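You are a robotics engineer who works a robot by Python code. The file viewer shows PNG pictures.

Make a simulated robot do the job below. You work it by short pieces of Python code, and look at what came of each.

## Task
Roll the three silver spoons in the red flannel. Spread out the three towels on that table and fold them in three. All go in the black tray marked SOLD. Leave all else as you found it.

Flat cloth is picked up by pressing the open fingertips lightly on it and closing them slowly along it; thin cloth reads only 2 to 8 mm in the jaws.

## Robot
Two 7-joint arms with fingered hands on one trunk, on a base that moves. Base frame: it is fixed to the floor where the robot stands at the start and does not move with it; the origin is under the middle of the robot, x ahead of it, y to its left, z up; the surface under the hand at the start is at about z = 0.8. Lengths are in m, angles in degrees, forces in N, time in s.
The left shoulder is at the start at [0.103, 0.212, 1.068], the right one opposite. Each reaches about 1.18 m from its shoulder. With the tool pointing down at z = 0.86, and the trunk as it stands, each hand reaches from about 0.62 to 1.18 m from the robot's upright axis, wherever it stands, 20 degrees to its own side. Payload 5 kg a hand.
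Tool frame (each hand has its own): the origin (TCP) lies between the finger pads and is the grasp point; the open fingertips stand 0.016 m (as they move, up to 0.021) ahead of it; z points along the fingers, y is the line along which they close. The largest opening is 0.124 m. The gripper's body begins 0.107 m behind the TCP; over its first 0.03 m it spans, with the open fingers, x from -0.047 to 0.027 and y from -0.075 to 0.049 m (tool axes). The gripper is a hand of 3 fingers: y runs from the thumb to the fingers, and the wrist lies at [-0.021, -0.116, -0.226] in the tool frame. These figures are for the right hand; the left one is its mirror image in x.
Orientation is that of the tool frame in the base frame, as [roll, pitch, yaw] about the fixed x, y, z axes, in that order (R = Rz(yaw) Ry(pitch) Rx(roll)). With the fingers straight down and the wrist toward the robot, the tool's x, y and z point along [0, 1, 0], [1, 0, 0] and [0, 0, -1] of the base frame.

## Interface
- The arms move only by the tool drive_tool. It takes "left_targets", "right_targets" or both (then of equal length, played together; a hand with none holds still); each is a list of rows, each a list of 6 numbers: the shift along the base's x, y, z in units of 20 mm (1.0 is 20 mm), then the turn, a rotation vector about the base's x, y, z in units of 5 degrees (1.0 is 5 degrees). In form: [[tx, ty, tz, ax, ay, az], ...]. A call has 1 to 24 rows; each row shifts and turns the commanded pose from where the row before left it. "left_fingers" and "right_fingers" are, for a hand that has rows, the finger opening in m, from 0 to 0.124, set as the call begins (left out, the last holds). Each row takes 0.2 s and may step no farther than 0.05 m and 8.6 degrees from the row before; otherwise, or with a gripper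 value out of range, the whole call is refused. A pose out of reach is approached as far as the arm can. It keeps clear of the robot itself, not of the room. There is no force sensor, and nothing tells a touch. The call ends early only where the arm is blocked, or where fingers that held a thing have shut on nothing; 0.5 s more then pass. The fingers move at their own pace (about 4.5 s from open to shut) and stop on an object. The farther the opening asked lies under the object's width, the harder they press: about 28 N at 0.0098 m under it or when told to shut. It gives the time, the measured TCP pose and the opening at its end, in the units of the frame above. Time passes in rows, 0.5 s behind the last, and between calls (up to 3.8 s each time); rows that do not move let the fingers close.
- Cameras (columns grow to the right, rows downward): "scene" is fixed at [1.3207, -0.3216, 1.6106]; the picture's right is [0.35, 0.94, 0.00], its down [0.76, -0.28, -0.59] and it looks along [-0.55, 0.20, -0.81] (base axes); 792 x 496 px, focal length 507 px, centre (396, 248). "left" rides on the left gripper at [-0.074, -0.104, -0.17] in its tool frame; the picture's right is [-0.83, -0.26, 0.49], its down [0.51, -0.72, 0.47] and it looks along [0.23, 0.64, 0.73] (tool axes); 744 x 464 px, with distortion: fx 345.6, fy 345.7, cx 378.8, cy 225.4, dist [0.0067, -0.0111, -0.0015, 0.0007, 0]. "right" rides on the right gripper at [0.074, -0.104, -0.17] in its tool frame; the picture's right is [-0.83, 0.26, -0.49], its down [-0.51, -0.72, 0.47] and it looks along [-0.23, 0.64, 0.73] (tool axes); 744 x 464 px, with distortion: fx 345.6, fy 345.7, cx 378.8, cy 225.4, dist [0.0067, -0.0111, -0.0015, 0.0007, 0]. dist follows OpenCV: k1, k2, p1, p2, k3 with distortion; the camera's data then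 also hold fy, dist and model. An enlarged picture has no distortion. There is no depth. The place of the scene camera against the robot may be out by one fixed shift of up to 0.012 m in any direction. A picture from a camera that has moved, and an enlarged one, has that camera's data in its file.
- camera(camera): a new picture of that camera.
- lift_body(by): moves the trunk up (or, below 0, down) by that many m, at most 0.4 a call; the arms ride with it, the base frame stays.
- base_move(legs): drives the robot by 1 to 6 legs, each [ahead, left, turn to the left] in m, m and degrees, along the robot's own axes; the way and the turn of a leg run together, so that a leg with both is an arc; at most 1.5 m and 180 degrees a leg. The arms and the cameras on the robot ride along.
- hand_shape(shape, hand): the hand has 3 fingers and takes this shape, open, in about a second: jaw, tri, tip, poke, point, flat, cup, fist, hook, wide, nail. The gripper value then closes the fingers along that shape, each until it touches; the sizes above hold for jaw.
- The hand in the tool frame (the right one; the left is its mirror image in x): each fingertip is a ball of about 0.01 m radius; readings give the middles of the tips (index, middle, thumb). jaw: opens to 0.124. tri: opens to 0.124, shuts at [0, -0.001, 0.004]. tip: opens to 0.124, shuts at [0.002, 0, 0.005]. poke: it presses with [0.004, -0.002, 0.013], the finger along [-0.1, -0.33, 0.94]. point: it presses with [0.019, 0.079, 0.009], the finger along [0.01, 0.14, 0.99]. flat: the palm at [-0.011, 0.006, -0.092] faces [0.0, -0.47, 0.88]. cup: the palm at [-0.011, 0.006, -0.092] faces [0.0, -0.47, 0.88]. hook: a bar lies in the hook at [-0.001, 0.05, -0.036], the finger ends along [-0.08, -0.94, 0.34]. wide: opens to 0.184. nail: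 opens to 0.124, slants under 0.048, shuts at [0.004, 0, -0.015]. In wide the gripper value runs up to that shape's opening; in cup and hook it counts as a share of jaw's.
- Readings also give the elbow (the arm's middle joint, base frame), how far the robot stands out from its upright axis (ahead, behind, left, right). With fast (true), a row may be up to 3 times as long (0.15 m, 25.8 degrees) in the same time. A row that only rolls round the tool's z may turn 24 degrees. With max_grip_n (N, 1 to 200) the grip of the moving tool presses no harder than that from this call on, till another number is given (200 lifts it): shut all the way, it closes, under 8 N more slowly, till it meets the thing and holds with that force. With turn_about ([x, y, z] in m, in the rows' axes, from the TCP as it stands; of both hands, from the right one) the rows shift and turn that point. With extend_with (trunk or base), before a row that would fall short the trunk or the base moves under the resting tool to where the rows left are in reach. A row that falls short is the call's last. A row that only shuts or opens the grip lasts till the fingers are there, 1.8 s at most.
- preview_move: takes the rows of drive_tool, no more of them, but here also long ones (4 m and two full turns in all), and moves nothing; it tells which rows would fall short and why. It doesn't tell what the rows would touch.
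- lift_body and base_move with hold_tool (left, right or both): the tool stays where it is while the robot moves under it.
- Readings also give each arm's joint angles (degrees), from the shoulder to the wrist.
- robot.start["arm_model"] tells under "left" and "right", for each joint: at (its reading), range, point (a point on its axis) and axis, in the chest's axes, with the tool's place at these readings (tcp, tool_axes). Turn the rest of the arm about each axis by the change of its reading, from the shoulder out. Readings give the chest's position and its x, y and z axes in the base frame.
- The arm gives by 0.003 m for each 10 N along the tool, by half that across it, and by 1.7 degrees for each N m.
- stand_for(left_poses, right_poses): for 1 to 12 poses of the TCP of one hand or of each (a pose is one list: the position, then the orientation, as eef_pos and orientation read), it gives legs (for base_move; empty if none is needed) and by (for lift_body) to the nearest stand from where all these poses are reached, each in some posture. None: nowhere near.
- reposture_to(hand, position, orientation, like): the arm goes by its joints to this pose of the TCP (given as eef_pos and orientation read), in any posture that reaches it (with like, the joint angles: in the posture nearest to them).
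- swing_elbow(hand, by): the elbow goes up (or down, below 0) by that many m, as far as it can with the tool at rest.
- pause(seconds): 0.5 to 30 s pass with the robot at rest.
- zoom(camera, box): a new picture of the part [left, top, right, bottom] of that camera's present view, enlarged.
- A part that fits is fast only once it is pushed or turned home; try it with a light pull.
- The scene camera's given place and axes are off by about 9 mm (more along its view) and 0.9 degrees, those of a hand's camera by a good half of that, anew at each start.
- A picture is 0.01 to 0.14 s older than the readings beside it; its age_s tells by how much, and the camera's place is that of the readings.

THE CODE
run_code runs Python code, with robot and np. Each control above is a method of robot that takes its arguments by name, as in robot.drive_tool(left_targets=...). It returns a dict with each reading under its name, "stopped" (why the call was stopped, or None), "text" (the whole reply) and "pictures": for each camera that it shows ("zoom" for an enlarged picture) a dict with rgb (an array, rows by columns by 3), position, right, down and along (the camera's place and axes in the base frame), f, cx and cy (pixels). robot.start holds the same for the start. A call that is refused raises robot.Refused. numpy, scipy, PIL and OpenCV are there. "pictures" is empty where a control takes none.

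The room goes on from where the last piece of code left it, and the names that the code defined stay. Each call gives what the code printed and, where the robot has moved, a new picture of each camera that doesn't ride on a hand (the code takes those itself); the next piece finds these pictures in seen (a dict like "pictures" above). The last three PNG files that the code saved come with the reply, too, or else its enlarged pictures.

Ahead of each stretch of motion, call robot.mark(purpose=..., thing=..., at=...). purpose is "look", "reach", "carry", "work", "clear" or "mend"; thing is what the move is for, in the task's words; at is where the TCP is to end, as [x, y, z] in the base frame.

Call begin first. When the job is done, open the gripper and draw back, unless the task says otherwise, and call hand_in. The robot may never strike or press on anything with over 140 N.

Request:
begin()

```text
The code runs in /workdir/runs/start0.
time_s: 0.0
left_eef_pos: [0.5993, 0.2065, 0.9791]
left_orientation: [-179.8, 0.1, 89.7]
left_grip_width: 0.1236
left_shape: jaw
left_fingertips: [[-0.0087, 0.0712, 0.0045], [0.0154, 0.0706, 0.0048], [-0.0001, -0.0718, 0.001]]
left_joint angles: [107.6, 58.2, -45.2, 137.0, 67.0, -103.9, 64.6]
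left_elbow: [0.3689, 0.6051, 1.0009]
right_eef_pos: [0.6458, -0.4174, 1.009]
right_orientation: [179.6, -0.1, 89.9]
right_grip_width: 0.1236
right_shape: jaw
right_fingertips: [[0.0095, 0.0711, 0.0036], [-0.0154, 0.072, 0.0048], [0.0001, -0.0726, 0.002]]
right_joint angles: [38.1, 118.4, 4.1, 122.0, 92.9, -48.6, 41.4]
right_elbow: [0.1348, -0.6321, 1.2992]
trunk travel left (down, up): [-0.257, 0.307]
robot x, y, heading: [0.0053, -0.0012, -0.1]
stands out: [0.74, 0.3, 0.69, 0.73]
chest position: [0.0869, 0.0001, 1.0805]
chest axes: [[0.7982, 0.0, -0.6024], [-0.0001, 1.0, 0.0], [0.6024, 0.0, 0.7982]]
at 0 s; pictures: scene
```

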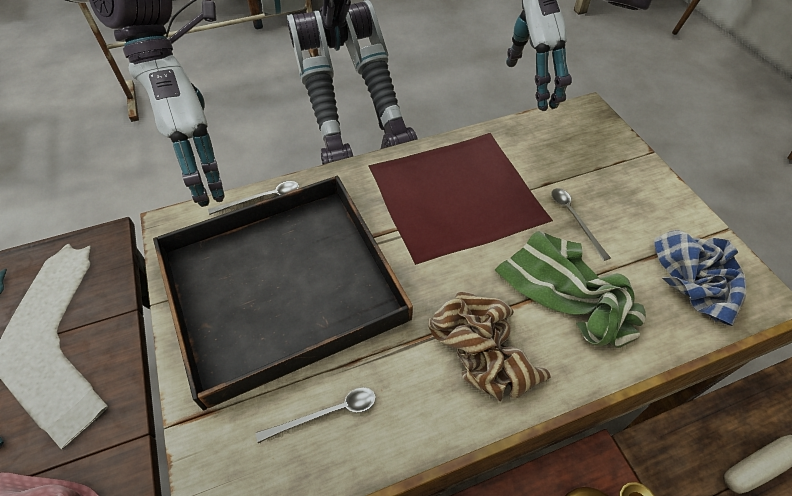

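```python
from PIL import Image
import cv2, json
def save(p,n): Image.fromarray(np.asarray(p['rgb']).astype('uint8')).save(n)
print(robot.start.keys())
print(robot.start['arm_model'])
for c in ['left','right']:
    r=robot.camera(camera=c); p=r['pictures'][c]; save(p,c+'.png'); print({k:v for k,v in p.items() if k!='rgb'})
r=robot.zoom(camera='scene',box=[130,80,792,496]); p=r['pictures']['zoom']; save(p,'z.png'); print(p['rgb'].shape,{k:v for k,v in p.items() if k!='rgb'})
print({k:v for k,v in robot.start['pictures']['scene'].items() if k!='rgb'})
```

```text
dict_keys(['stopped', 'text', 'time_s', 'left_eef_pos', 'left_orientation', 'left_grip_width', 'left_shape', 'left_fingertips', 'left_joint angles', 'left_elbow', 'right_eef_pos', 'right_orientation', 'right_grip_width', 'right_shape', 'right_fingertips', 'right_joint angles', 'right_elbow', 'trunk travel left (down, up)', 'robot x, y, heading', 'stands out', 'chest position', 'chest axes', 'pictures', 'arm_model'])
{'left': {'at': [107.55, 58.2, -45.22, 136.97, 67.05, -103.93, 64.6], 'range': [[-66.0, 170.0], [-23.0, 147.0], [-147.0, 147.0], [2.0, 144.0], [-164.0, 164.0], [-115.0, 115.0], [-172.0, 172.0]], 'point': [[0.02, 0.1279, 0.0], [0.02, 0.2117, 0.0], [0.0921, 0.3337, 0.0228], [0.2733, 0.6049, 0.1067], [0.2783, 0.492, 0.1989], [0.2423, 0.2288, 0.3389], [0.2951, 0.2286, 0.3235]], 'axis': [[0.0, -1.0, 0.0], [-0.3016, 0.0, 0.9534], [-0.5024, -0.8499, -0.1589], [0.7849, -0.3711, -0.4962], [0.1197, 0.8765, -0.4662], [-0.2537, -0.427, -0.8679], [-0.9604, 0.0046, 0.2785]], 'slides': [False, False, False, False, False, False, False], 'tcp': [0.4701, 0.2064, 0.2278], 'tool_axes': [[0.0051, 1.0, 0.0008], [0.8004, -0.0045, 0.5995], [0.5994, -0.0024, -0.8004]]}, 'right': {'at': [38.08, 118.36, 4.09, 122.02, 92.86, -48.57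, 41.42], 'range': [[-66.0, 170.0], [-23.0, 147.0], [-147.0, 147.0], [2.0, 144.0], [-164.0, 164.0], [-115.0, 115.0], [-172.0, 172.0]], 'point': [[0.02, -0.128, 0.0], [0.02, -0.2117, 0.0], [-0.022, -0.338, 0.0536], [-0.0933, -0.6315, 0.2027], [0.0233, -0.5877, 0.2784], [0.26, -0.4389, 0.388], [0.313, -0.4389, 0.3733]], 'axis': [[0.0, -1.0, 0.0], [-0.7871, 0.0, -0.6168], [-0.2929, -0.88, 0.3738], [-0.5976, 0.4737, 0.6469], [0.7882, 0.4954, 0.3653], [0.1771, -0.7509, 0.6363], [0.9635, 0.0003, -0.2677]], 'slides': [False, False, False, False, False, False, False], 'tcp': [0.4891, -0.4174, 0.2795], 'tool_axes': [[0.0001, 1.0, 0.0016], [0.7937, -0.0011, 0.6084], [0.6084, 0.0012, -0.7937]]}}
{'position': array([0.4962, 0.1334, 1.1492]), 'right': array([-0.2674, -0.8294, -0.4904]), 'down': array([-0.7209,  0.5099, -0.4694]), 'along': array([ 0.6394,  0.228 , -0.7343]), 'f': 345.6, 'cx': 378.8, 'cy': 225.4, 'fy': 345.7, 'dist': array([ 0.0067, -0.0111, -0.0015,  0.0007,  0.    ]), 'model': 'radial', 'age_s': 0.04}
{'position': array([ 0.539 , -0.3442,  1.1783]), 'right': array([ 0.257 , -0.8318,  0.492 ]), 'down': array([-0.7186, -0.5049, -0.4782]), 'along': array([ 0.6463, -0.2307, -0.7274]), 'f': 345.6, 'cx': 378.8, 'cy': 225.4, 'fy': 345.7, 'dist': array([ 0.0067, -0.0111, -0.0015,  0.0007,  0.    ]), 'model': 'radial', 'age_s': 0.025}
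(496, 792, 3) {'position': array([ 1.3207, -0.3216,  1.6106]), 'right': array([0.349 , 0.9371, 0.    ]), 'down': array([ 0.7584, -0.2824, -0.5874]), 'along': array([-0.5505,  0.205 , -0.8093]), 'f': 604.3, 'cx': 319.8, 'cy': 200.3, 'age_s': 0.08}
{'position': array([ 1.3207, -0.3216,  1.6106]), 'right': array([0.349 , 0.9371, 0.    ]), 'down': array([ 0.7584, -0.2824, -0.5874]), 'along': array([-0.5505,  0.205 , -0.8093]), 'f': 506.8, 'cx': 396.0, 'cy': 248.0, 'age_s': 0.08}
at 0 s; pictures: left.png, right.png, z.png
```

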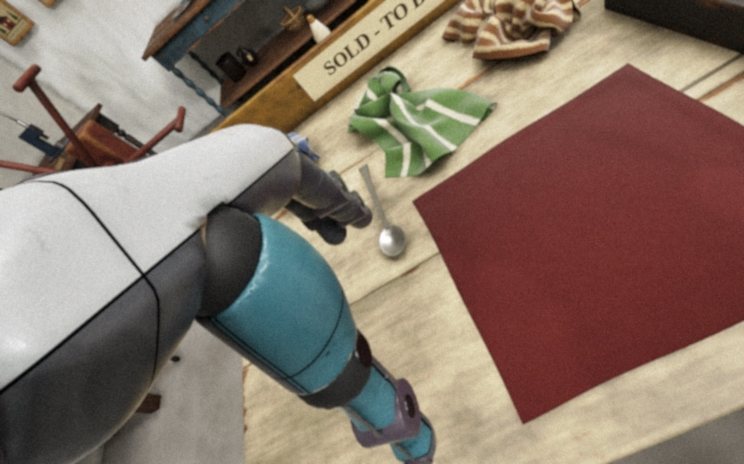

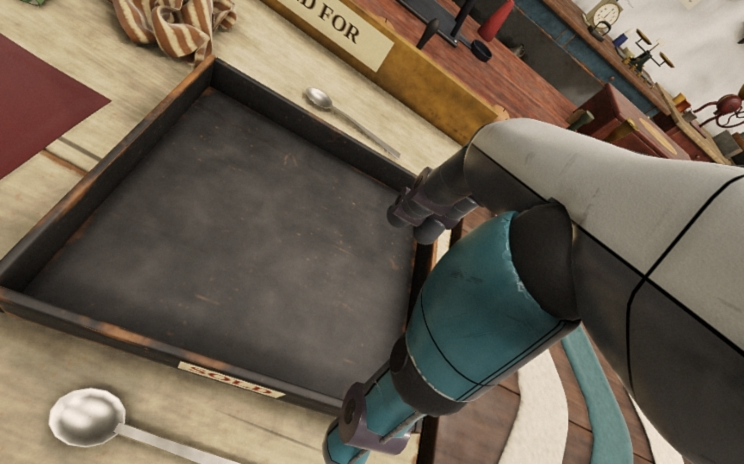

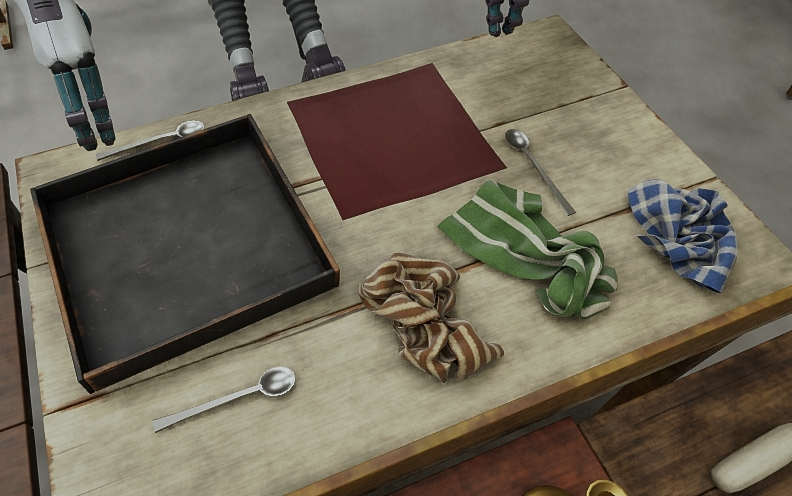

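```python
from scipy.spatial.transform import Rotation as Rot
def ray(p,u,v):
    if 'dist' in p and p['dist'] is not None:
        K=np.array([[p['f'],0,p['cx']],[0,p.get('fy',p['f']),p['cy']],[0,0,1]])
        x,y=cv2.undistortPoints(np.array([[[u,v]]],float),K,np.array(p['dist']))[0,0]
    else: x,y=(u-p['cx'])/p['f'],(v-p['cy'])/p['f']
    d=np.array(p['right'])*x+np.array(p['down'])*y+np.array(p['along'])
    return np.array(p['position']),d/np.linalg.norm(d)
def onz(p,u,v,z):
    o,d=ray(p,u,v); return o+d*(z-o[2])/d[2]
def proj(p,P):
    P=np.asarray(P,float); Q=P-np.array(p['position'])
    z=Q@np.array(p['along']); x=Q@np.array(p['right'])/z; y=Q@np.array(p['down'])/z
    if 'dist' in p and p['dist'] is not None:
        k1,k2,p1,p2,k3=p['dist']; r2=x*x+y*y; r2=np.minimum(r2,3.0); k=1+k1*r2+k2*r2*r2
        x,y=x*k+2*p1*x*y+p2*(r2+2*x*x), y*k+p1*(r2+2*y*y)+2*p2*x*y
    u=x*p['f']+p['cx']; v=y*p.get('fy',p['f'])+p['cy']
    u=np.where(z>0,u,-1e4)
    return np.stack([u,v],-1)
def tri(*obs):
    A=np.zeros((3,3));b=np.zeros(3);rs=[]
    for p,u,v in obs:
        o,d=ray(p,u,v);M=np.eye(3)-np.outer(d,d);A+=M;b+=M@o;rs.append((o,M))
    X=np.linalg.solve(A,b);return X.round(4),[round(float(np.linalg.norm(M@(X-o))),4) for o,M in rs]
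def top(p,z,xr,yr,res=0.001,grid=0.05,name=None):
    # up = +x, left = +y
    xs=np.arange(xr[1],xr[0],-res); ys=np.arange(yr[1],yr[0],-res)
    X,Y=np.meshgrid(xs,ys,indexing='ij'); uv=proj(p,np.stack([X,Y,np.full_like(X,z)],-1)).astype('float32')
    im=cv2.remap(np.asarray(p['rgb']).astype('uint8'),uv[...,0],uv[...,1],cv2.INTER_CUBIC)
    im=np.ascontiguousarray(im)
    if grid:
        ov=im.copy()
        for x in np.arange(np.ceil(xr[0]/grid),np.floor(xr[1]/grid)+1)*grid:
            r=int(round((xr[1]-x)/res)); cv2.line(ov,(0,r),(im.shape[1],r),(0,255,255),1)
        for y in np.arange(np.ceil(yr[0]/grid),np.floor(yr[1]/grid)+1)*grid:
            c=int(round((yr[1]-y)/res)); cv2.line(ov,(c,0),(c,im.shape[0]),(0,255,255),1)
        im=cv2.addWeighted(ov,0.3,im,0.7,0)
        for x in np.arange(np.ceil(xr[0]/grid),np.floor(xr[1]/grid)+1)*grid:
            r=int(round((xr[1]-x)/res)); cv2.putText(im,'%.2f'%x,(2,r-2),0,0.38,(255,255,0),1)
        for y in np.arange(np.ceil(yr[0]/grid),np.floor(yr[1]/grid)+1)*grid:
            c=int(round((yr[1]-y)/res)); cv2.putText(im,'%.2f'%y,(c-14,12),0,0.36,(255,255,0),1)
    if name: Image.fromarray(im).save(name)
    return im
def cam(c): return robot.camera(camera=c)['pictures'][c]
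def zm(c,box): return robot.zoom(camera=c,box=[int(b) for b in box])['pictures']['zoom']
S0=cam('scene');L0=cam('left');R0=cam('right')
print(tri((S0,552,220),(L0,414,201)))
print(tri((S0,415,264),(L0,628,64),(R0,110,101)))
print(tri((S0,490,133),(L0,524,423)))
print(tri((S0,360,400),(R0,318,98)))
print(tri((S0,288,187),(R0,87,417)))
print(tri((S0,561,197),(L0,391,241)))
print('tray',tri((S0,412,306),(R0,214,57)))
print('tray',tri((S0,338,176),(R0,-5,282)))
top(S0,0.8,(0.35,1.25),(-0.75,0.6),res=0.00125,name='top.png');
```

```text
(array([0.8134, 0.1956, 0.7992]), [0.0129, 0.0129])
(array([ 0.8164, -0.1037,  0.8024]), [0.0083, 0.009, 0.0041])
(array([0.5341, 0.1934, 0.8057]), [0.0123, 0.0123])
(array([ 1.0385, -0.2819,  0.8101]), [0.0039, 0.0039])
(array([ 0.5449, -0.2861,  0.8089]), [0.0072, 0.0072])
(array([0.7697, 0.2437, 0.8043]), [0.0115, 0.0115])
tray (array([ 0.931 , -0.153 ,  0.8517]), [0.0065, 0.0065])
tray (array([ 0.5947, -0.1856,  0.8507]), [0.0086, 0.0086])
at 0 s; pictures: top.png
```

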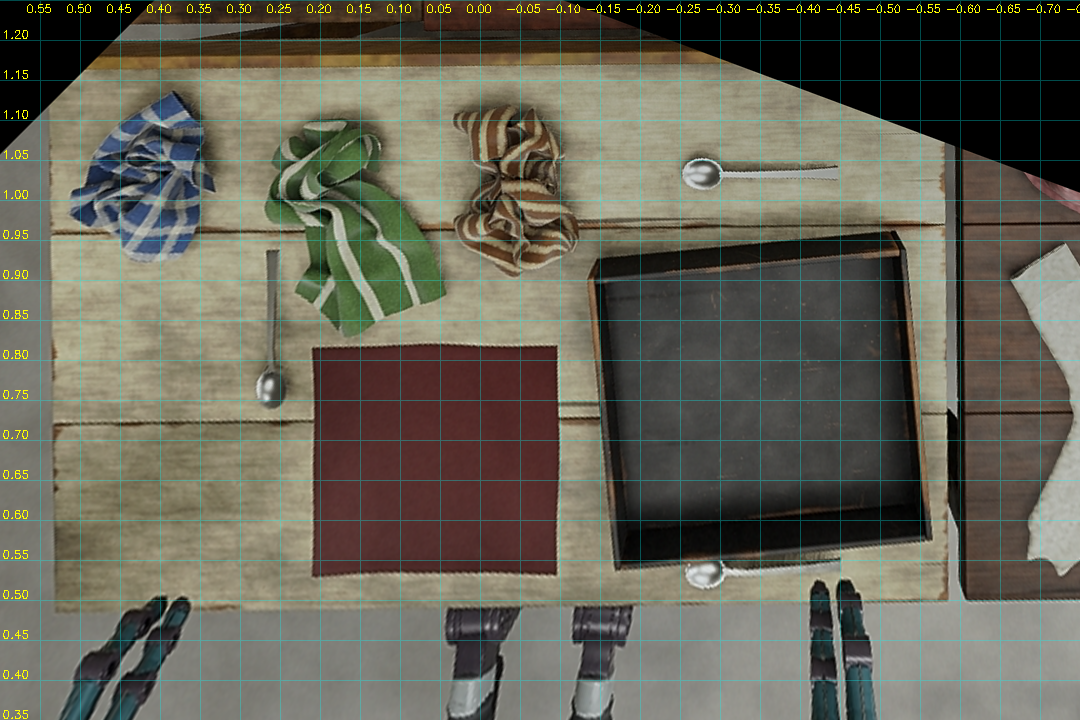

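```python
top(L0,0.8,(0.35,1.25),(-0.75,0.6),res=0.00125,name='topL.png');top(R0,0.8,(0.35,1.25),(-0.75,0.6),res=0.00125,name='topR.png');
z1=zm('scene',[410,210,760,420]);save(z1,'z1.png')
```

```text
at 0 s; pictures: topL.png, topR.png, z1.png
```

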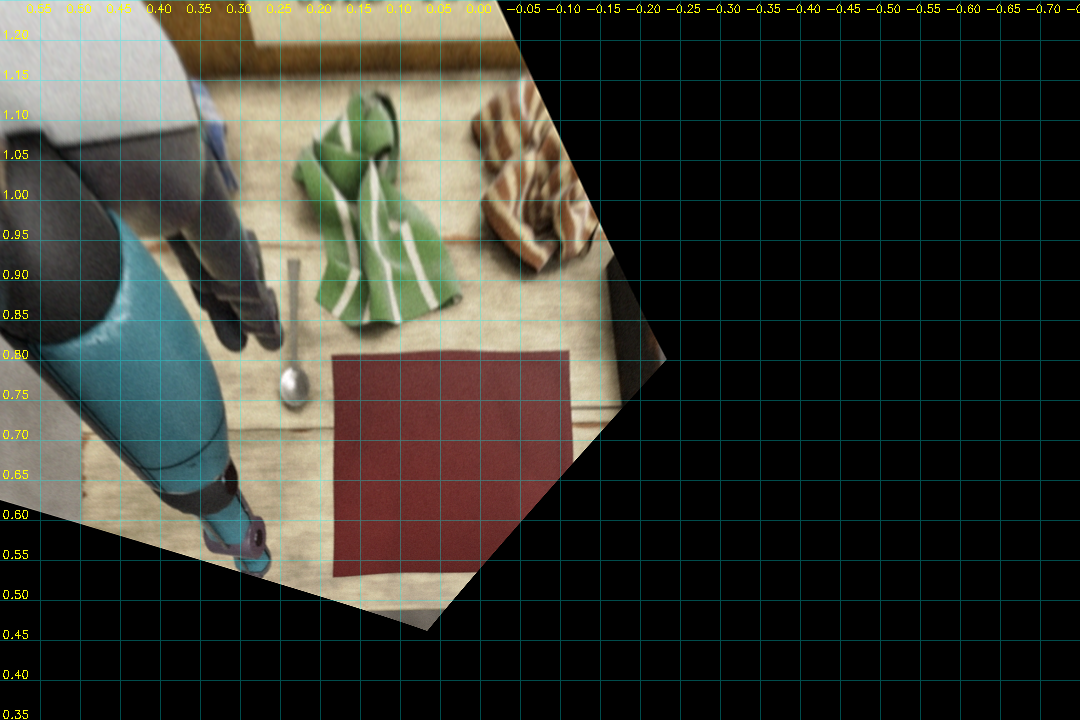

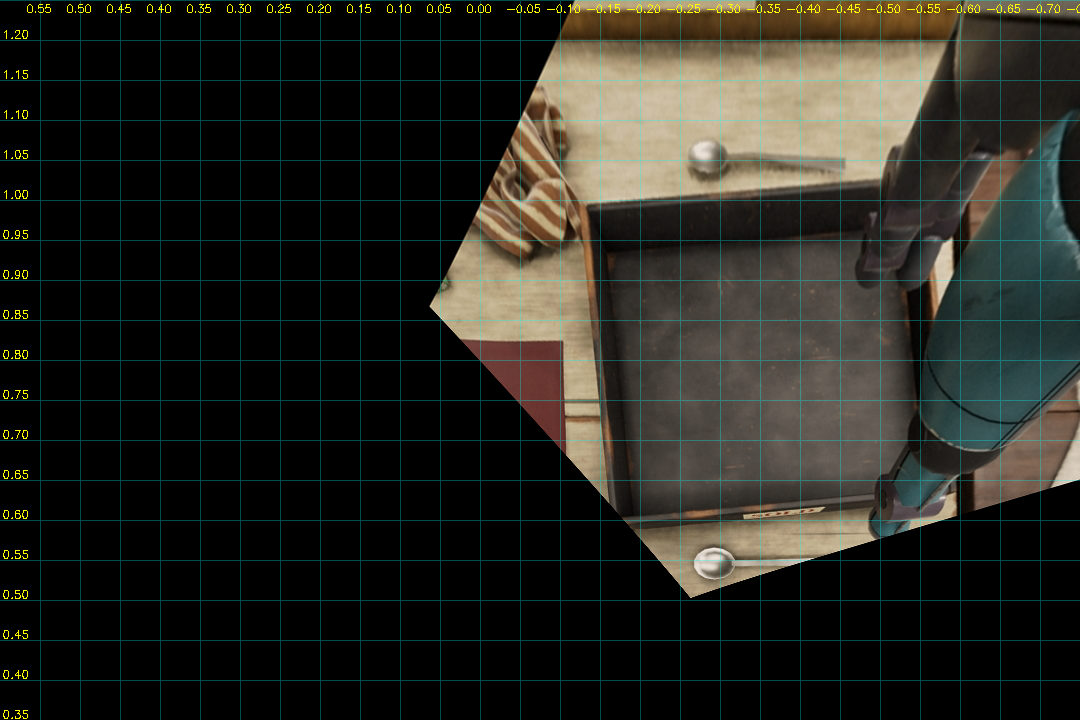

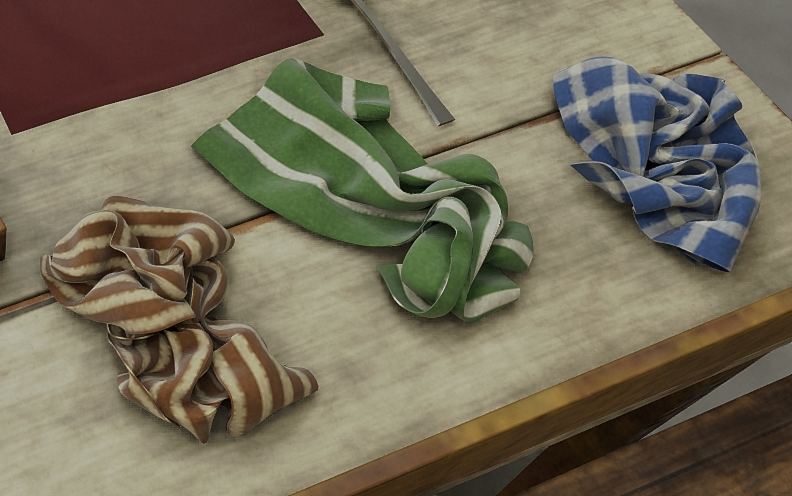

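```python
D=[180,0,90]
def sf(l=None,r=None):
    kw={}
    if l: kw['left_poses']=l
    if r: kw['right_poses']=r
    x=robot.stand_for(**kw); print(x['text']); return x
x=sf(r=[[0.54,-0.36,0.815]+D]); print(x.keys())
sf(r=[[1.04,-0.36,0.815]+D]);
sf(r=[[0.54,-0.36,0.815]+D,[1.04,-0.36,0.815]+D,[0.54,-0.05,0.815]+D,[0.82,-0.05,0.815]+D],l=[[0.54,0.15,0.815]+D,[0.82,0.15,0.815]+D,[0.85,0.245,0.815,180,0,180]]);
sf(l=[[0.85,0.245,0.815,180,0,180]]);
sf(l=[[0.85,0.245,0.815,180,0,0]]);
r=robot.preview_move(right_targets=[[(0.54-0.6458)/.02,(0.06)/.02,(0.815-1.009)/.02,0,0,0]]);print(r['text'])
z1=zm('scene',[190,150,350,250]);save(z1,'z1.png')
z2=zm('scene',[240,365,400,465]);save(z2,'z2.png')
z3=zm('scene',[500,170,660,270]);save(z3,'z3.png')
```

```text
legs: []
by: 0.0
dict_keys(['stopped', 'text', 'legs', 'by', 'pictures'])
legs: [[0.15, 0.0, 0.0]]
by: 0.0
legs: [[0.3, 0.0, 0.0]]
by: 0.3
legs: []
by: 0.0
legs: [[0.075, 0.0, 0.0]]
by: 0.0
every row is in reach
right fingertips at the last pose, as now bent (base frame): [[0.611, -0.348, 0.812], [0.612, -0.373, 0.81], [0.468, -0.357, 0.812]]
at 0 s; pictures: scene, z1.png, z2.png, z3.png
```

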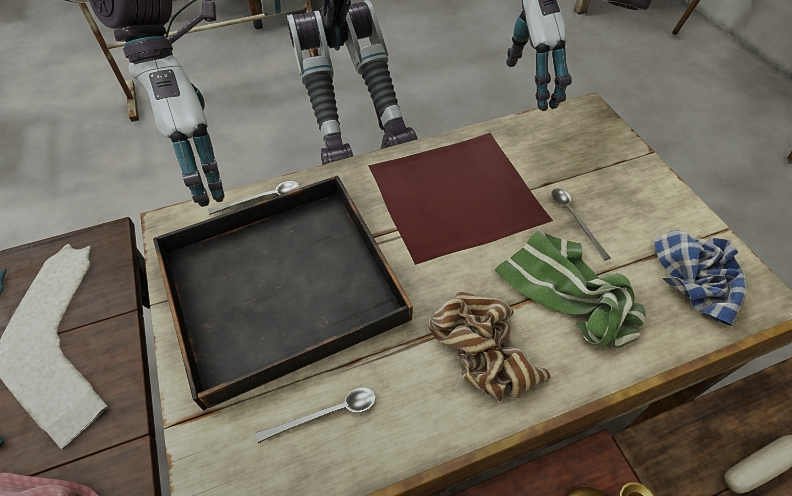

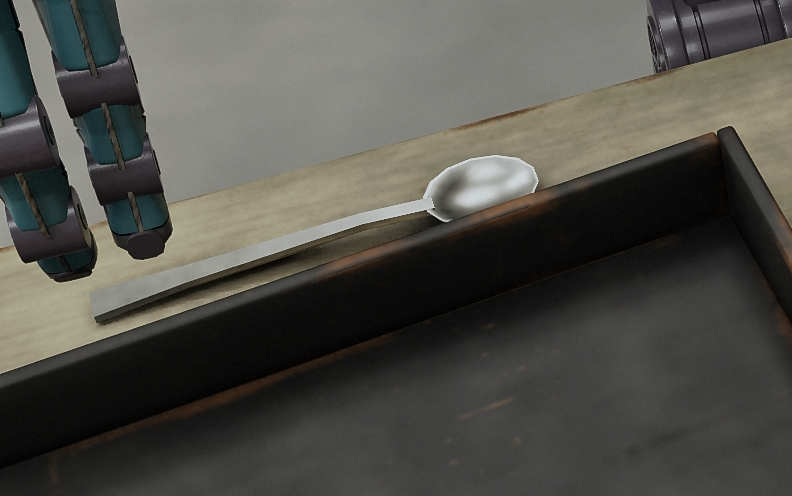

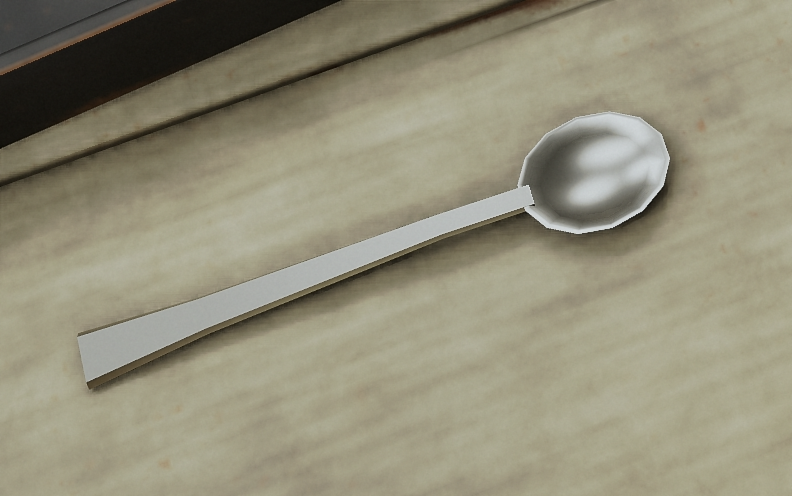

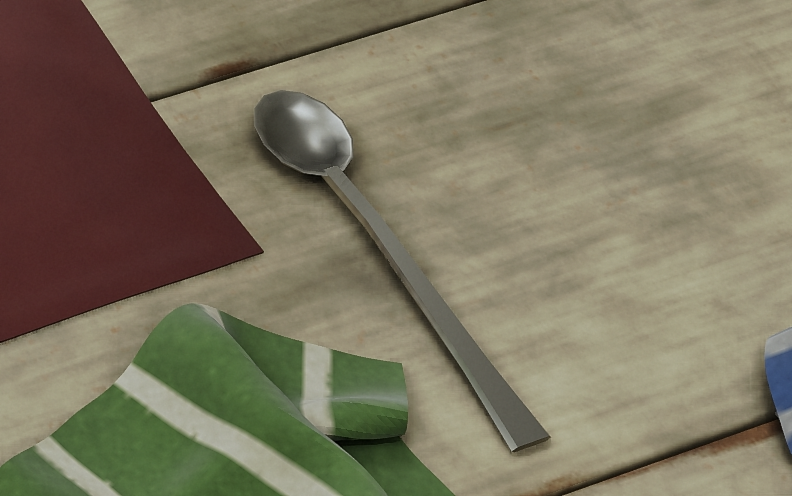

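```python
AM=robot.start['arm_model']
from scipy.optimize import least_squares
def fk(h,q,full=False):
    m=AM[h]; R=np.eye(3); t=np.zeros(3); pts=[]
    for i in range(7):
        p=np.array(m['point'][i]); a=np.array(m['axis'][i]); a=a/np.linalg.norm(a)
        pts.append(R@p+t)
        Ri=Rot.from_rotvec(a*np.radians(q[i]-m['at'][i])).as_matrix()
        t=R@(p-Ri@p)+t; R=R@Ri
    P=R@np.array(m['tcp'])+t; T=R@np.array(m['tool_axes']).T
    return (P,T,pts) if full else (P,T)
def RM(o): return Rot.from_euler('xyz',o,degrees=True).as_matrix()
st=robot.start
C=np.array(st['chest position']);CA=np.array(st['chest axes']).T
for h in ['left','right']:
    P,T,pts=fk(h,st[h+'_joint angles'],True)
    print(C+CA@P,(CA@T).round(2),[ (C+CA@p).round(3) for p in pts])
def ik(h,P,R,C,CA,q0=None,n=6):
    m=AM[h]; lo,hi=np.array(m['range']).T; Pc=CA.T@(np.array(P)-C); Rc=CA.T@R
    best=None; rng=np.random.default_rng(0)
    for k in range(n):
        qi=np.array(q0 if (q0 is not None and k==0) else (m['at'] if k==0 else lo+(hi-lo)*(0.2+0.6*rng.random(7))),float)
        qi=np.clip(qi,lo+3.1,hi-3.1)
        def f(q):
            p,T=fk(h,q); return np.r_[(p-Pc)*100,Rot.from_matrix(T@Rc.T).as_rotvec()*30,(q-qi)*0.0005]
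        s=least_squares(f,qi,bounds=(lo+3,hi-3),max_nfev=60)
        e=np.linalg.norm(s.fun[:6])
        if best is None or e<best[0]: best=(e,s.x)
        if e<0.05: break
    return best
print(onz(S0,337,158,0.05),onz(S0,400,140,0.05),onz(S0,312,65,0.5),onz(S0,372,45,0.5))
z1=zm('scene',[240,0,480,170]);save(z1,'z1.png')
for x in [0.4,0.45,0.5,1.0,1.05,1.1,1.15]:
    print(x,robot.stand_for(right_poses=[[x,-0.1,0.815]+D])['text'].replace('\n',' '))
for a,b in [(0.54,0.9),(0.54,1.0),(0.54,1.05),(0.54,1.1),(0.6,1.1),(0.65,1.1)]:
    print(a,b,robot.stand_for(right_poses=[[a,-0.1,0.815]+D,[b,-0.1,0.815]+D])['text'].replace('\n',' '))
```

```text
[0.59949271 0.20637685 0.97981827] [[ 0.  1. -0.]
 [ 1. -0. -0.]
 [-0. -0. -1.]] [array([0.103, 0.128, 1.068]), array([0.103, 0.212, 1.068]), array([0.174, 0.334, 1.043]), array([0.369, 0.605, 1.001]), array([0.429, 0.492, 1.072]), array([0.484, 0.229, 1.205]), array([0.517, 0.229, 1.161])]
[ 0.64570501 -0.41743415  1.00938643] [[ 0.    1.    0.01]
 [ 1.   -0.    0.  ]
 [ 0.    0.01 -1.  ]] [array([ 0.103, -0.128,  1.068]), array([ 0.103, -0.212,  1.068]), array([ 0.102, -0.338,  1.137]), array([ 0.135, -0.631,  1.299]), array([ 0.273, -0.587,  1.289]), array([ 0.528, -0.439,  1.234]), array([ 0.562, -0.439,  1.19 ])]
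[-0.2859953   0.00171781  0.05      ] [-0.29747179  0.30019132  0.05      ] [-0.31991012 -0.03957584  0.5       ] [-0.36412812  0.20802729  0.5       ]
0.4 legs: [] by: 0.3
0.45 legs: [] by: 0.2
0.5 legs: [[-0.075, 0.0, 0.0]] by: 0.0
1.0 legs: [[0.075, 0.0, 0.0]] by: 0.0
1.05 legs: [[0.075, 0.0, 0.0]] by: -0.1
1.1 legs: [[0.15, 0.0, 0.0]] by: 0.0
1.15 legs: [[0.225, 0.0, 0.0]] by: 0.0
0.54 0.9 legs: [] by: 0.1
0.54 1.0 legs: [[0.15, -0.225, 0.0]] by: 0.0
0.54 1.05 legs: [[0.15, -0.225, 0.0]] by: -0.1
0.54 1.1 legs: [[0.225, -0.225, 0.0]] by: 0.1
0.6 1.1 legs: [[0.225, -0.225, 0.0]] by: 0.1
0.65 1.1 legs: [[0.15, -0.15, 0.0]] by: -0.1
at 0 s; pictures: scene, z1.png
```

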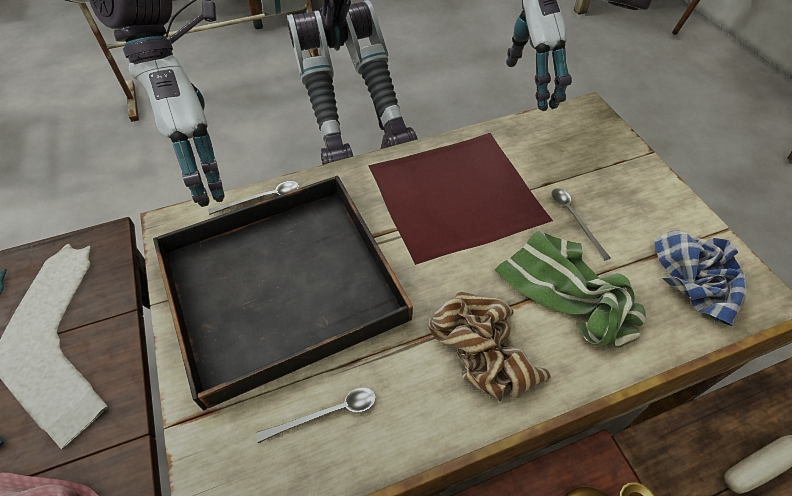

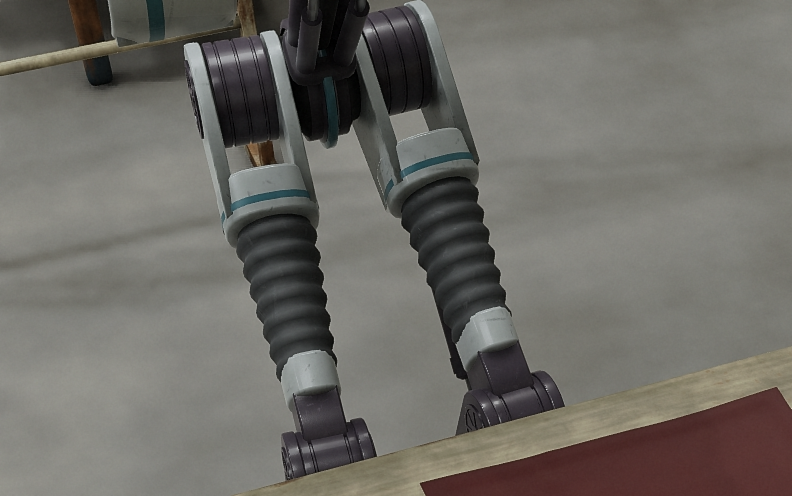

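```python
Za=zm('scene',[350,110,590,280]);save(Za,'z1.png')
Zl=zm('left',[330,40,744,440]);save(Zl,'z2.png')
Zr=zm('right',[0,20,460,464]);save(Zr,'z3.png')
for z in (Za,Zl,Zr): print(z['rgb'].shape,z['f'],z['cx'],z['cy'],z['along'])
```

```text
(496, 792, 3) 1478.8 180.1 402.6 [-0.5505  0.205  -0.8093]
(462, 744, 3) 393.6 289.1 212.2 [ 0.6394  0.228  -0.7343]
(462, 744, 3) 351.3 405.9 211.6 [ 0.6463 -0.2307 -0.7274]
at 0 s; pictures: z1.png, z2.png, z3.png
```

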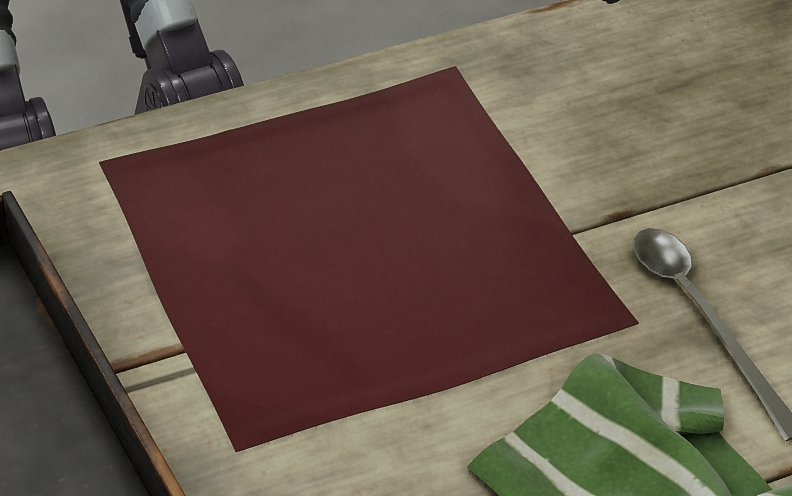

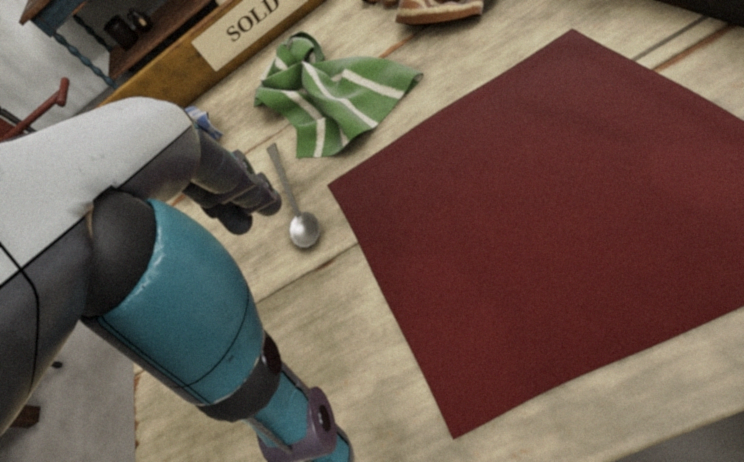

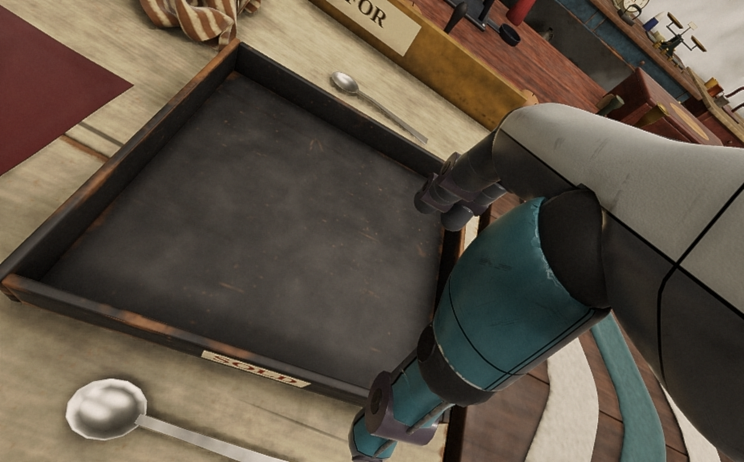

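```python
state=dict(robot.start)
def tips(h,s=None):
    s=s or state
    return np.array(s[h+'_eef_pos'])+np.array(s[h+'_fingertips'])@RM(s[h+'_orientation']).T
def over(p,pts,name,r=0.01):
    im=np.ascontiguousarray(np.asarray(p['rgb']).astype('uint8')).copy()
    for P in pts:
        u,v=proj(p,P); d=(np.array(P)-p['position'])@p['along']
        cv2.circle(im,(int(round(u)),int(round(v))),max(2,int(round(p['f']*r/d))),(255,255,0),1)
    if name: Image.fromarray(im).save(name)
    return im
Zb=zm('scene',[130,130,290,230]);over(Zb,tips('right'),'z1.png');print(proj(Zb,tips('right')))
Zc=zm('scene',[460,25,620,125]);over(Zc,tips('left'),'z2.png');print(proj(Zc,tips('left')))
a=over(L0,tips('left'),None);b=over(R0,tips('right'),None)
Image.fromarray(np.hstack([a[140:,250:500],b[140:,280:530]])).resize((1250,810),Image.LANCZOS).save('z3.png')
print(proj(L0,tips('left')),proj(R0,tips('right')))
```

```text
[[406.48918225 340.29041503]
 [328.99620503 365.29731213]
 [318.52679789  57.49577507]]
[[347.86382392 422.78931366]
 [401.2886765  408.83012873]
 [201.55640834 203.4722766 ]]
[[359.84707915 210.58680276]
 [334.0535572  227.91115359]
 [409.88576654 427.66965026]] [[397.7725152  207.49191493]
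 [424.04034391 224.5101859 ]
 [347.20055885 424.16355336]]
at 0 s; pictures: z1.png, z2.png, z3.png
```

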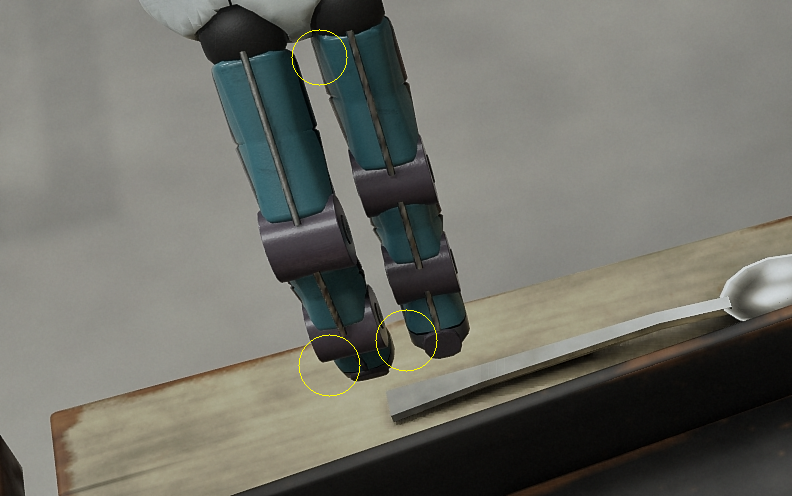

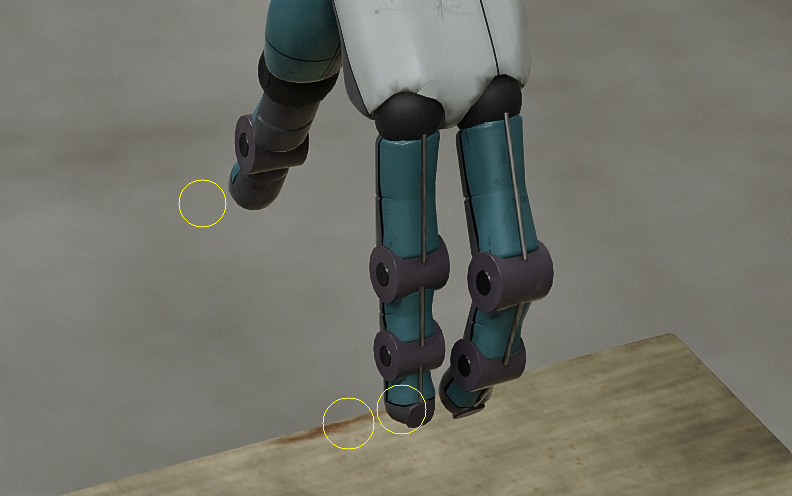

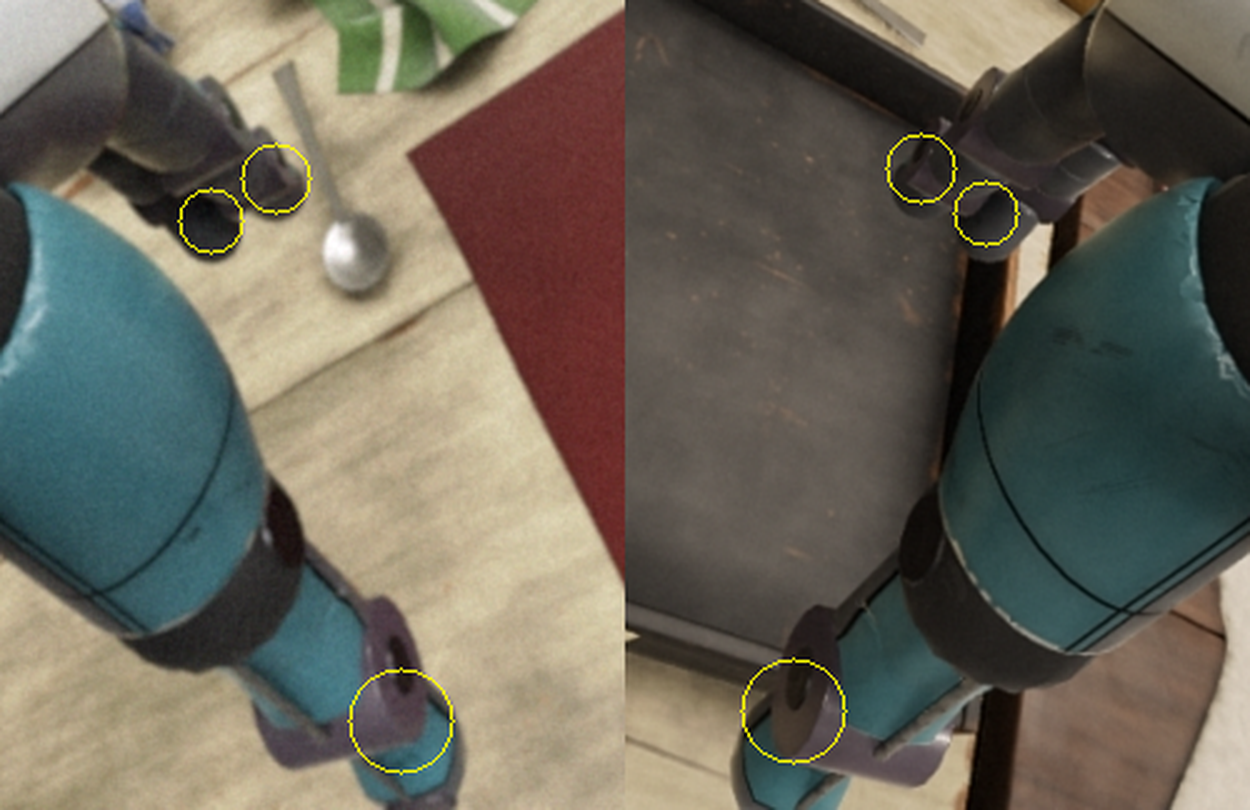

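```python
ZC=zm('scene',[190,150,350,250]); ZB=zm('scene',[240,365,400,465]); ZA=zm('scene',[500,170,660,270])
CAL={'scene':np.zeros(6),'left':np.zeros(6),'right':np.zeros(6)}
def fix(p,c,cal=None):
    a=(cal or CAL)[c]; A=np.array([p['right'],p['down'],p['along']]).T
    U,_,Vt=np.linalg.svd(A); A=U@Vt
    B=A@Rot.from_rotvec(a[3:]).as_matrix()
    q=dict(p); q['position']=np.array(p['position'])+A@a[:3]; q['right'],q['down'],q['along']=B.T; return q
s,l,r_='scene','left','right'
PTS={ # name: (height above table or None, [(pic,cam,u,v)])
'F1':(0.002,[(Za,s,456.5,66),(Zl,l,453,439)]),
'F2':(0.002,[(Za,s,638.5,323),(Zl,l,328,186)]),
'F3':(0.002,[(Za,s,235.5,451.5),(Zl,l,573,29),(Zr,r_,134,85.5)]),
'F4':(0.002,[(Za,s,99,161)]),
's1':(0.001,[(Za,s,572,234),(Zl,l,358,243)]),
's2':(0.001,[(Za,s,186,349),(Zl,l,654,70),(Zr,r_,64,135)]),
's3':(0.001,[(Za,s,194,370),(Zl,l,635,59),(Zr,r_,80,122)]),
'Aend':(0.004,[(ZA,s,532,441),(Zl,l,271,145)]),
'Aneck':(None,[(ZA,s,331,170),(Zl,l,298,213)]),
'Bend':(0.004,[(ZB,s,83,358),(Zr,r_,426,139)]),
'Bneck':(None,[(ZB,s,531,195),(Zr,r_,358,92)]),
'Cneck':(None,[(ZC,s,432,204),(Zr,r_,141,419)]),
'Ctip':(None,[(ZC,s,538,175),(Zr,r_,66,410)]),
'Cend':(0.004,[(ZC,s,92,304)]),
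}
tl,tr=tips('left'),tips('right')
KN=[(Zb,s,438,330,tr[0],.003),(Zb,s,364,353,tr[1],.003),(Zc,s,408,402,tl[0],.003),(Zc,s,464,393,tl[1],.003),(Zc,s,253,186,tl[2],.003),
(L0,l,358.8,214.8,tl[0],.002),(L0,l,334.8,232,tl[1],.002),(R0,r_,400,214.8,tr[0],.002),(R0,r_,426,232.8,tr[1],.002)]
ZPRI=[0.8,0.01]
def BA(verbose=True):
    global TZ,XP
    names=list(PTS); X0=[]
    for n in names:
        p,c,u,v=PTS[n][1][0]; X0.append(onz(fix(p,c),u,v,0.805))
    x0=np.r_[CAL[s],CAL[l],CAL[r_],0.8,np.ravel(X0)]
    def rr(p,c,u,v,P,cal):
        q=fix(p,c,cal); d=(P-q['position'])@q['along']; return (proj(q,P)-[u,v])*d/q['f']
    def f(x,det=False):
        cal={s:x[:6],l:x[6:12],r_:x[12:18]}; tz=x[18]; X=x[19:].reshape(-1,3); o=[]
        o+=list(cal[s][:3]/0.009)+list(cal[s][3:]/np.radians(0.6))
        for c in (l,r_): o+=list(cal[c][:3]/0.004)+list(cal[c][3:]/np.radians(0.45))
        o.append((tz-ZPRI[0])/ZPRI[1])
        for n,P in zip(names,X):
            h,ob=PTS[n]
            if h is not None: o.append((P[2]-tz-h)/0.001)
            for p,c,u,v in ob:
                e=rr(p,c,u,v,P,cal); o+=list(e/(0.001 if c==s else 0.002))
                if det: print(n,c,(e*1000).round(1),end='; ')
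            if det: print(P.round(4))
        for p,c,u,v,P,sg in KN:
            e=rr(p,c,u,v,P,cal); o+=list(e/sg)
            if det: print('kn',c,(e*1000).round(1))
        return np.array(o)
    so=least_squares(f,x0,x_scale=0.01); x=so.x
    CAL[s],CAL[l],CAL[r_]=x[:6],x[6:12],x[12:18]; TZ=x[18]; XP=dict(zip(names,x[19:].reshape(-1,3)))
    if verbose: f(x,True)
    cov=np.linalg.inv(so.jac.T@so.jac)
    print('TZ',TZ,'+-',np.sqrt(cov[18,18]),'cost',so.cost)
    for c in CAL: print(c,(CAL[c][:3]*1000).round(1),np.degrees(CAL[c][3:]).round(2))
BA()
```

```text
F1 scene [0.  0.3]; F1 left [0.1 0.6]; [0.534  0.183  0.8044]
F2 scene [-0.2 -0.3]; F2 left [-1.4 -1.3]; [0.8123 0.1861 0.8037]
F3 scene [ 0.5 -0.1]; F3 left [ 1.  -1.1]; F3 right [0.2 0.5]; [ 0.8179 -0.1122  0.804 ]
F4 scene [ 0. -0.]; [ 0.5364 -0.1152  0.8042]
s1 scene [-0.2 -0.3]; s1 left [-1.1 -1. ]; [0.7226 0.1836 0.8028]
s2 scene [-0.4 -0.1]; s2 left [-1.1  0.1]; s2 right [-0.1  0. ]; [ 0.7268 -0.1145  0.8032]
s3 scene [ 0.5 -0.2]; s3 left [-0.1  0.5]; s3 right [1.3 1.7]; [ 0.7459 -0.1147  0.8035]
Aend scene [-0.2  0.1]; Aend left [-1.  -0.1]; [0.9312 0.2336 0.8061]
Aneck scene [ 0.1 -0. ]; Aneck left [ 0.6 -0. ]; [0.79   0.2286 0.8127]
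Bend scene [0.7 0.3]; Bend right [1.1 3. ]; [ 1.0337 -0.452   0.8067]
Bneck scene [-0.8  0.3]; Bneck right [-2.7 -1.6]; [ 1.0323 -0.3094  0.8097]
Cneck scene [-0.1  0. ]; Cneck right [-0.3 -0.2]; [ 0.5502 -0.3193  0.8113]
Ctip scene [ 0. -0.]; Ctip right [0. 0.]; [ 0.5404 -0.2726  0.802 ]
Cend scene [ 0. -0.]; [ 0.5519 -0.4631  0.8062]
kn scene [ 0.3 -1.3]
kn scene [-1.  -0.7]
kn scene [-0.6  2.7]
kn scene [-1.1  0.8]
kn scene [1.8 0.3]
kn left [2.3 0.9]
kn left [0.9 1. ]
kn right [-0.2 -2.2]
kn right [ 0.2 -2.6]
TZ 0.8021670726870946 +- 0.002017146349256727 cost 17.326394905188824
scene [-1.6  1.2 13.9] [-0.05 -0.85 -0.36]
left [ 0.8 -1.6  0.8] [ 0.57 -0.52 -0.27]
right [-1.4 -5.2  5.7] [-0.47  0.08 -0.68]
at 0 s; pictures: 039_zoom.png, 040_zoom.png, 041_zoom.png
```

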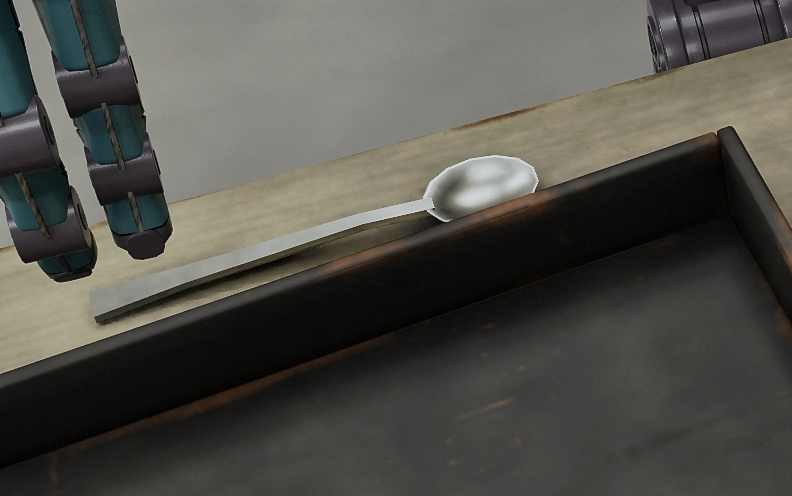

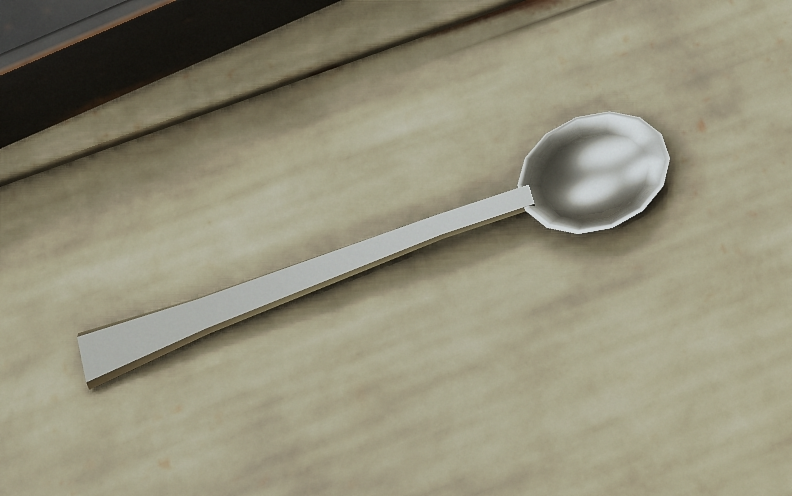

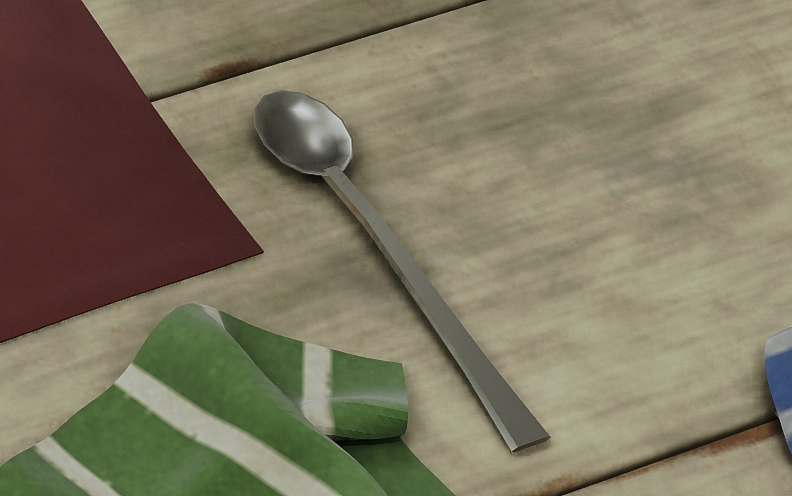

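```python
def cam(c): return fix(robot.camera(camera=c)['pictures'][c],c)
def zm(c,box): return fix(robot.zoom(camera=c,box=[int(b) for b in box])['pictures']['zoom'],c)
S=cam('scene')
top(S,0.802,(0.45,1.2),(-0.65,0.55),res=0.0011,name='top.png');
ZT=zm('scene',[130,160,430,420]);save(ZT,'z1.png')
Rf=fix(R0,'right')
print(tri((S,412,306),(Rf,214,57)))
for n,(u,v) in {'a':(338,176),'b':(154,238),'c':(199,395),'d':(412,306)}.items(): print(n,onz(S,u,v,0.852).round(3))
print(onz(S,412,320,0.802),onz(S,204,409,0.802))
print('near wall foot',onz(Rf,130,352,0.802),onz(Rf,230,392,0.802),onz(Rf,320,415,0.802))
# spoon A profile : assume plane y=const
ZAf=fix(ZA,'scene')
for (u,v) in [(331,170),(371,218),(420,296),(480,375),(532,441)]:
    o,d=ray(ZAf,u,v); a,b=XP['Aneck'],XP['Aend']; n=np.cross(b-a,[0,0,1]); print((o+d*((a-o)@n)/(d@n)).round(4))
ZCf=fix(ZC,'scene')
for (u,v) in [(432,204),(358,217),(250,256),(170,280),(92,304)]:
    o,d=ray(ZCf,u,v); a,b=XP['Cneck'],XP['Cend']; n=np.cross(b-a,[0,0,1]); print((o+d*((a-o)@n)/(d@n)).round(4))
```

```text
(array([ 0.9246, -0.1617,  0.8516]), [0.002, 0.002])
a [ 0.591 -0.195  0.852]
b [ 0.627 -0.559  0.852]
c [ 0.958 -0.516  0.852]
d [ 0.924 -0.16   0.852]
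[ 0.92436855 -0.15894728  0.802     ] [ 0.95997957 -0.5242559   0.802     ]
near wall foot [ 0.60065604 -0.29097816  0.802     ] [ 0.60302541 -0.38251466  0.802     ] [ 0.61570754 -0.47327358  0.802     ]
[0.7898 0.2286 0.8125]
[0.8185 0.2296 0.8137]
[0.8563 0.2309 0.8073]
[0.8976 0.2324 0.8063]
[0.9314 0.2336 0.8065]
[ 0.5502 -0.3192  0.8113]
[ 0.5506 -0.35    0.8152]
[ 0.5511 -0.3968  0.8094]
[ 0.5515 -0.4305  0.8079]
[ 0.5519 -0.4631  0.8062]
at 0 s; pictures: top.png, z1.png
```

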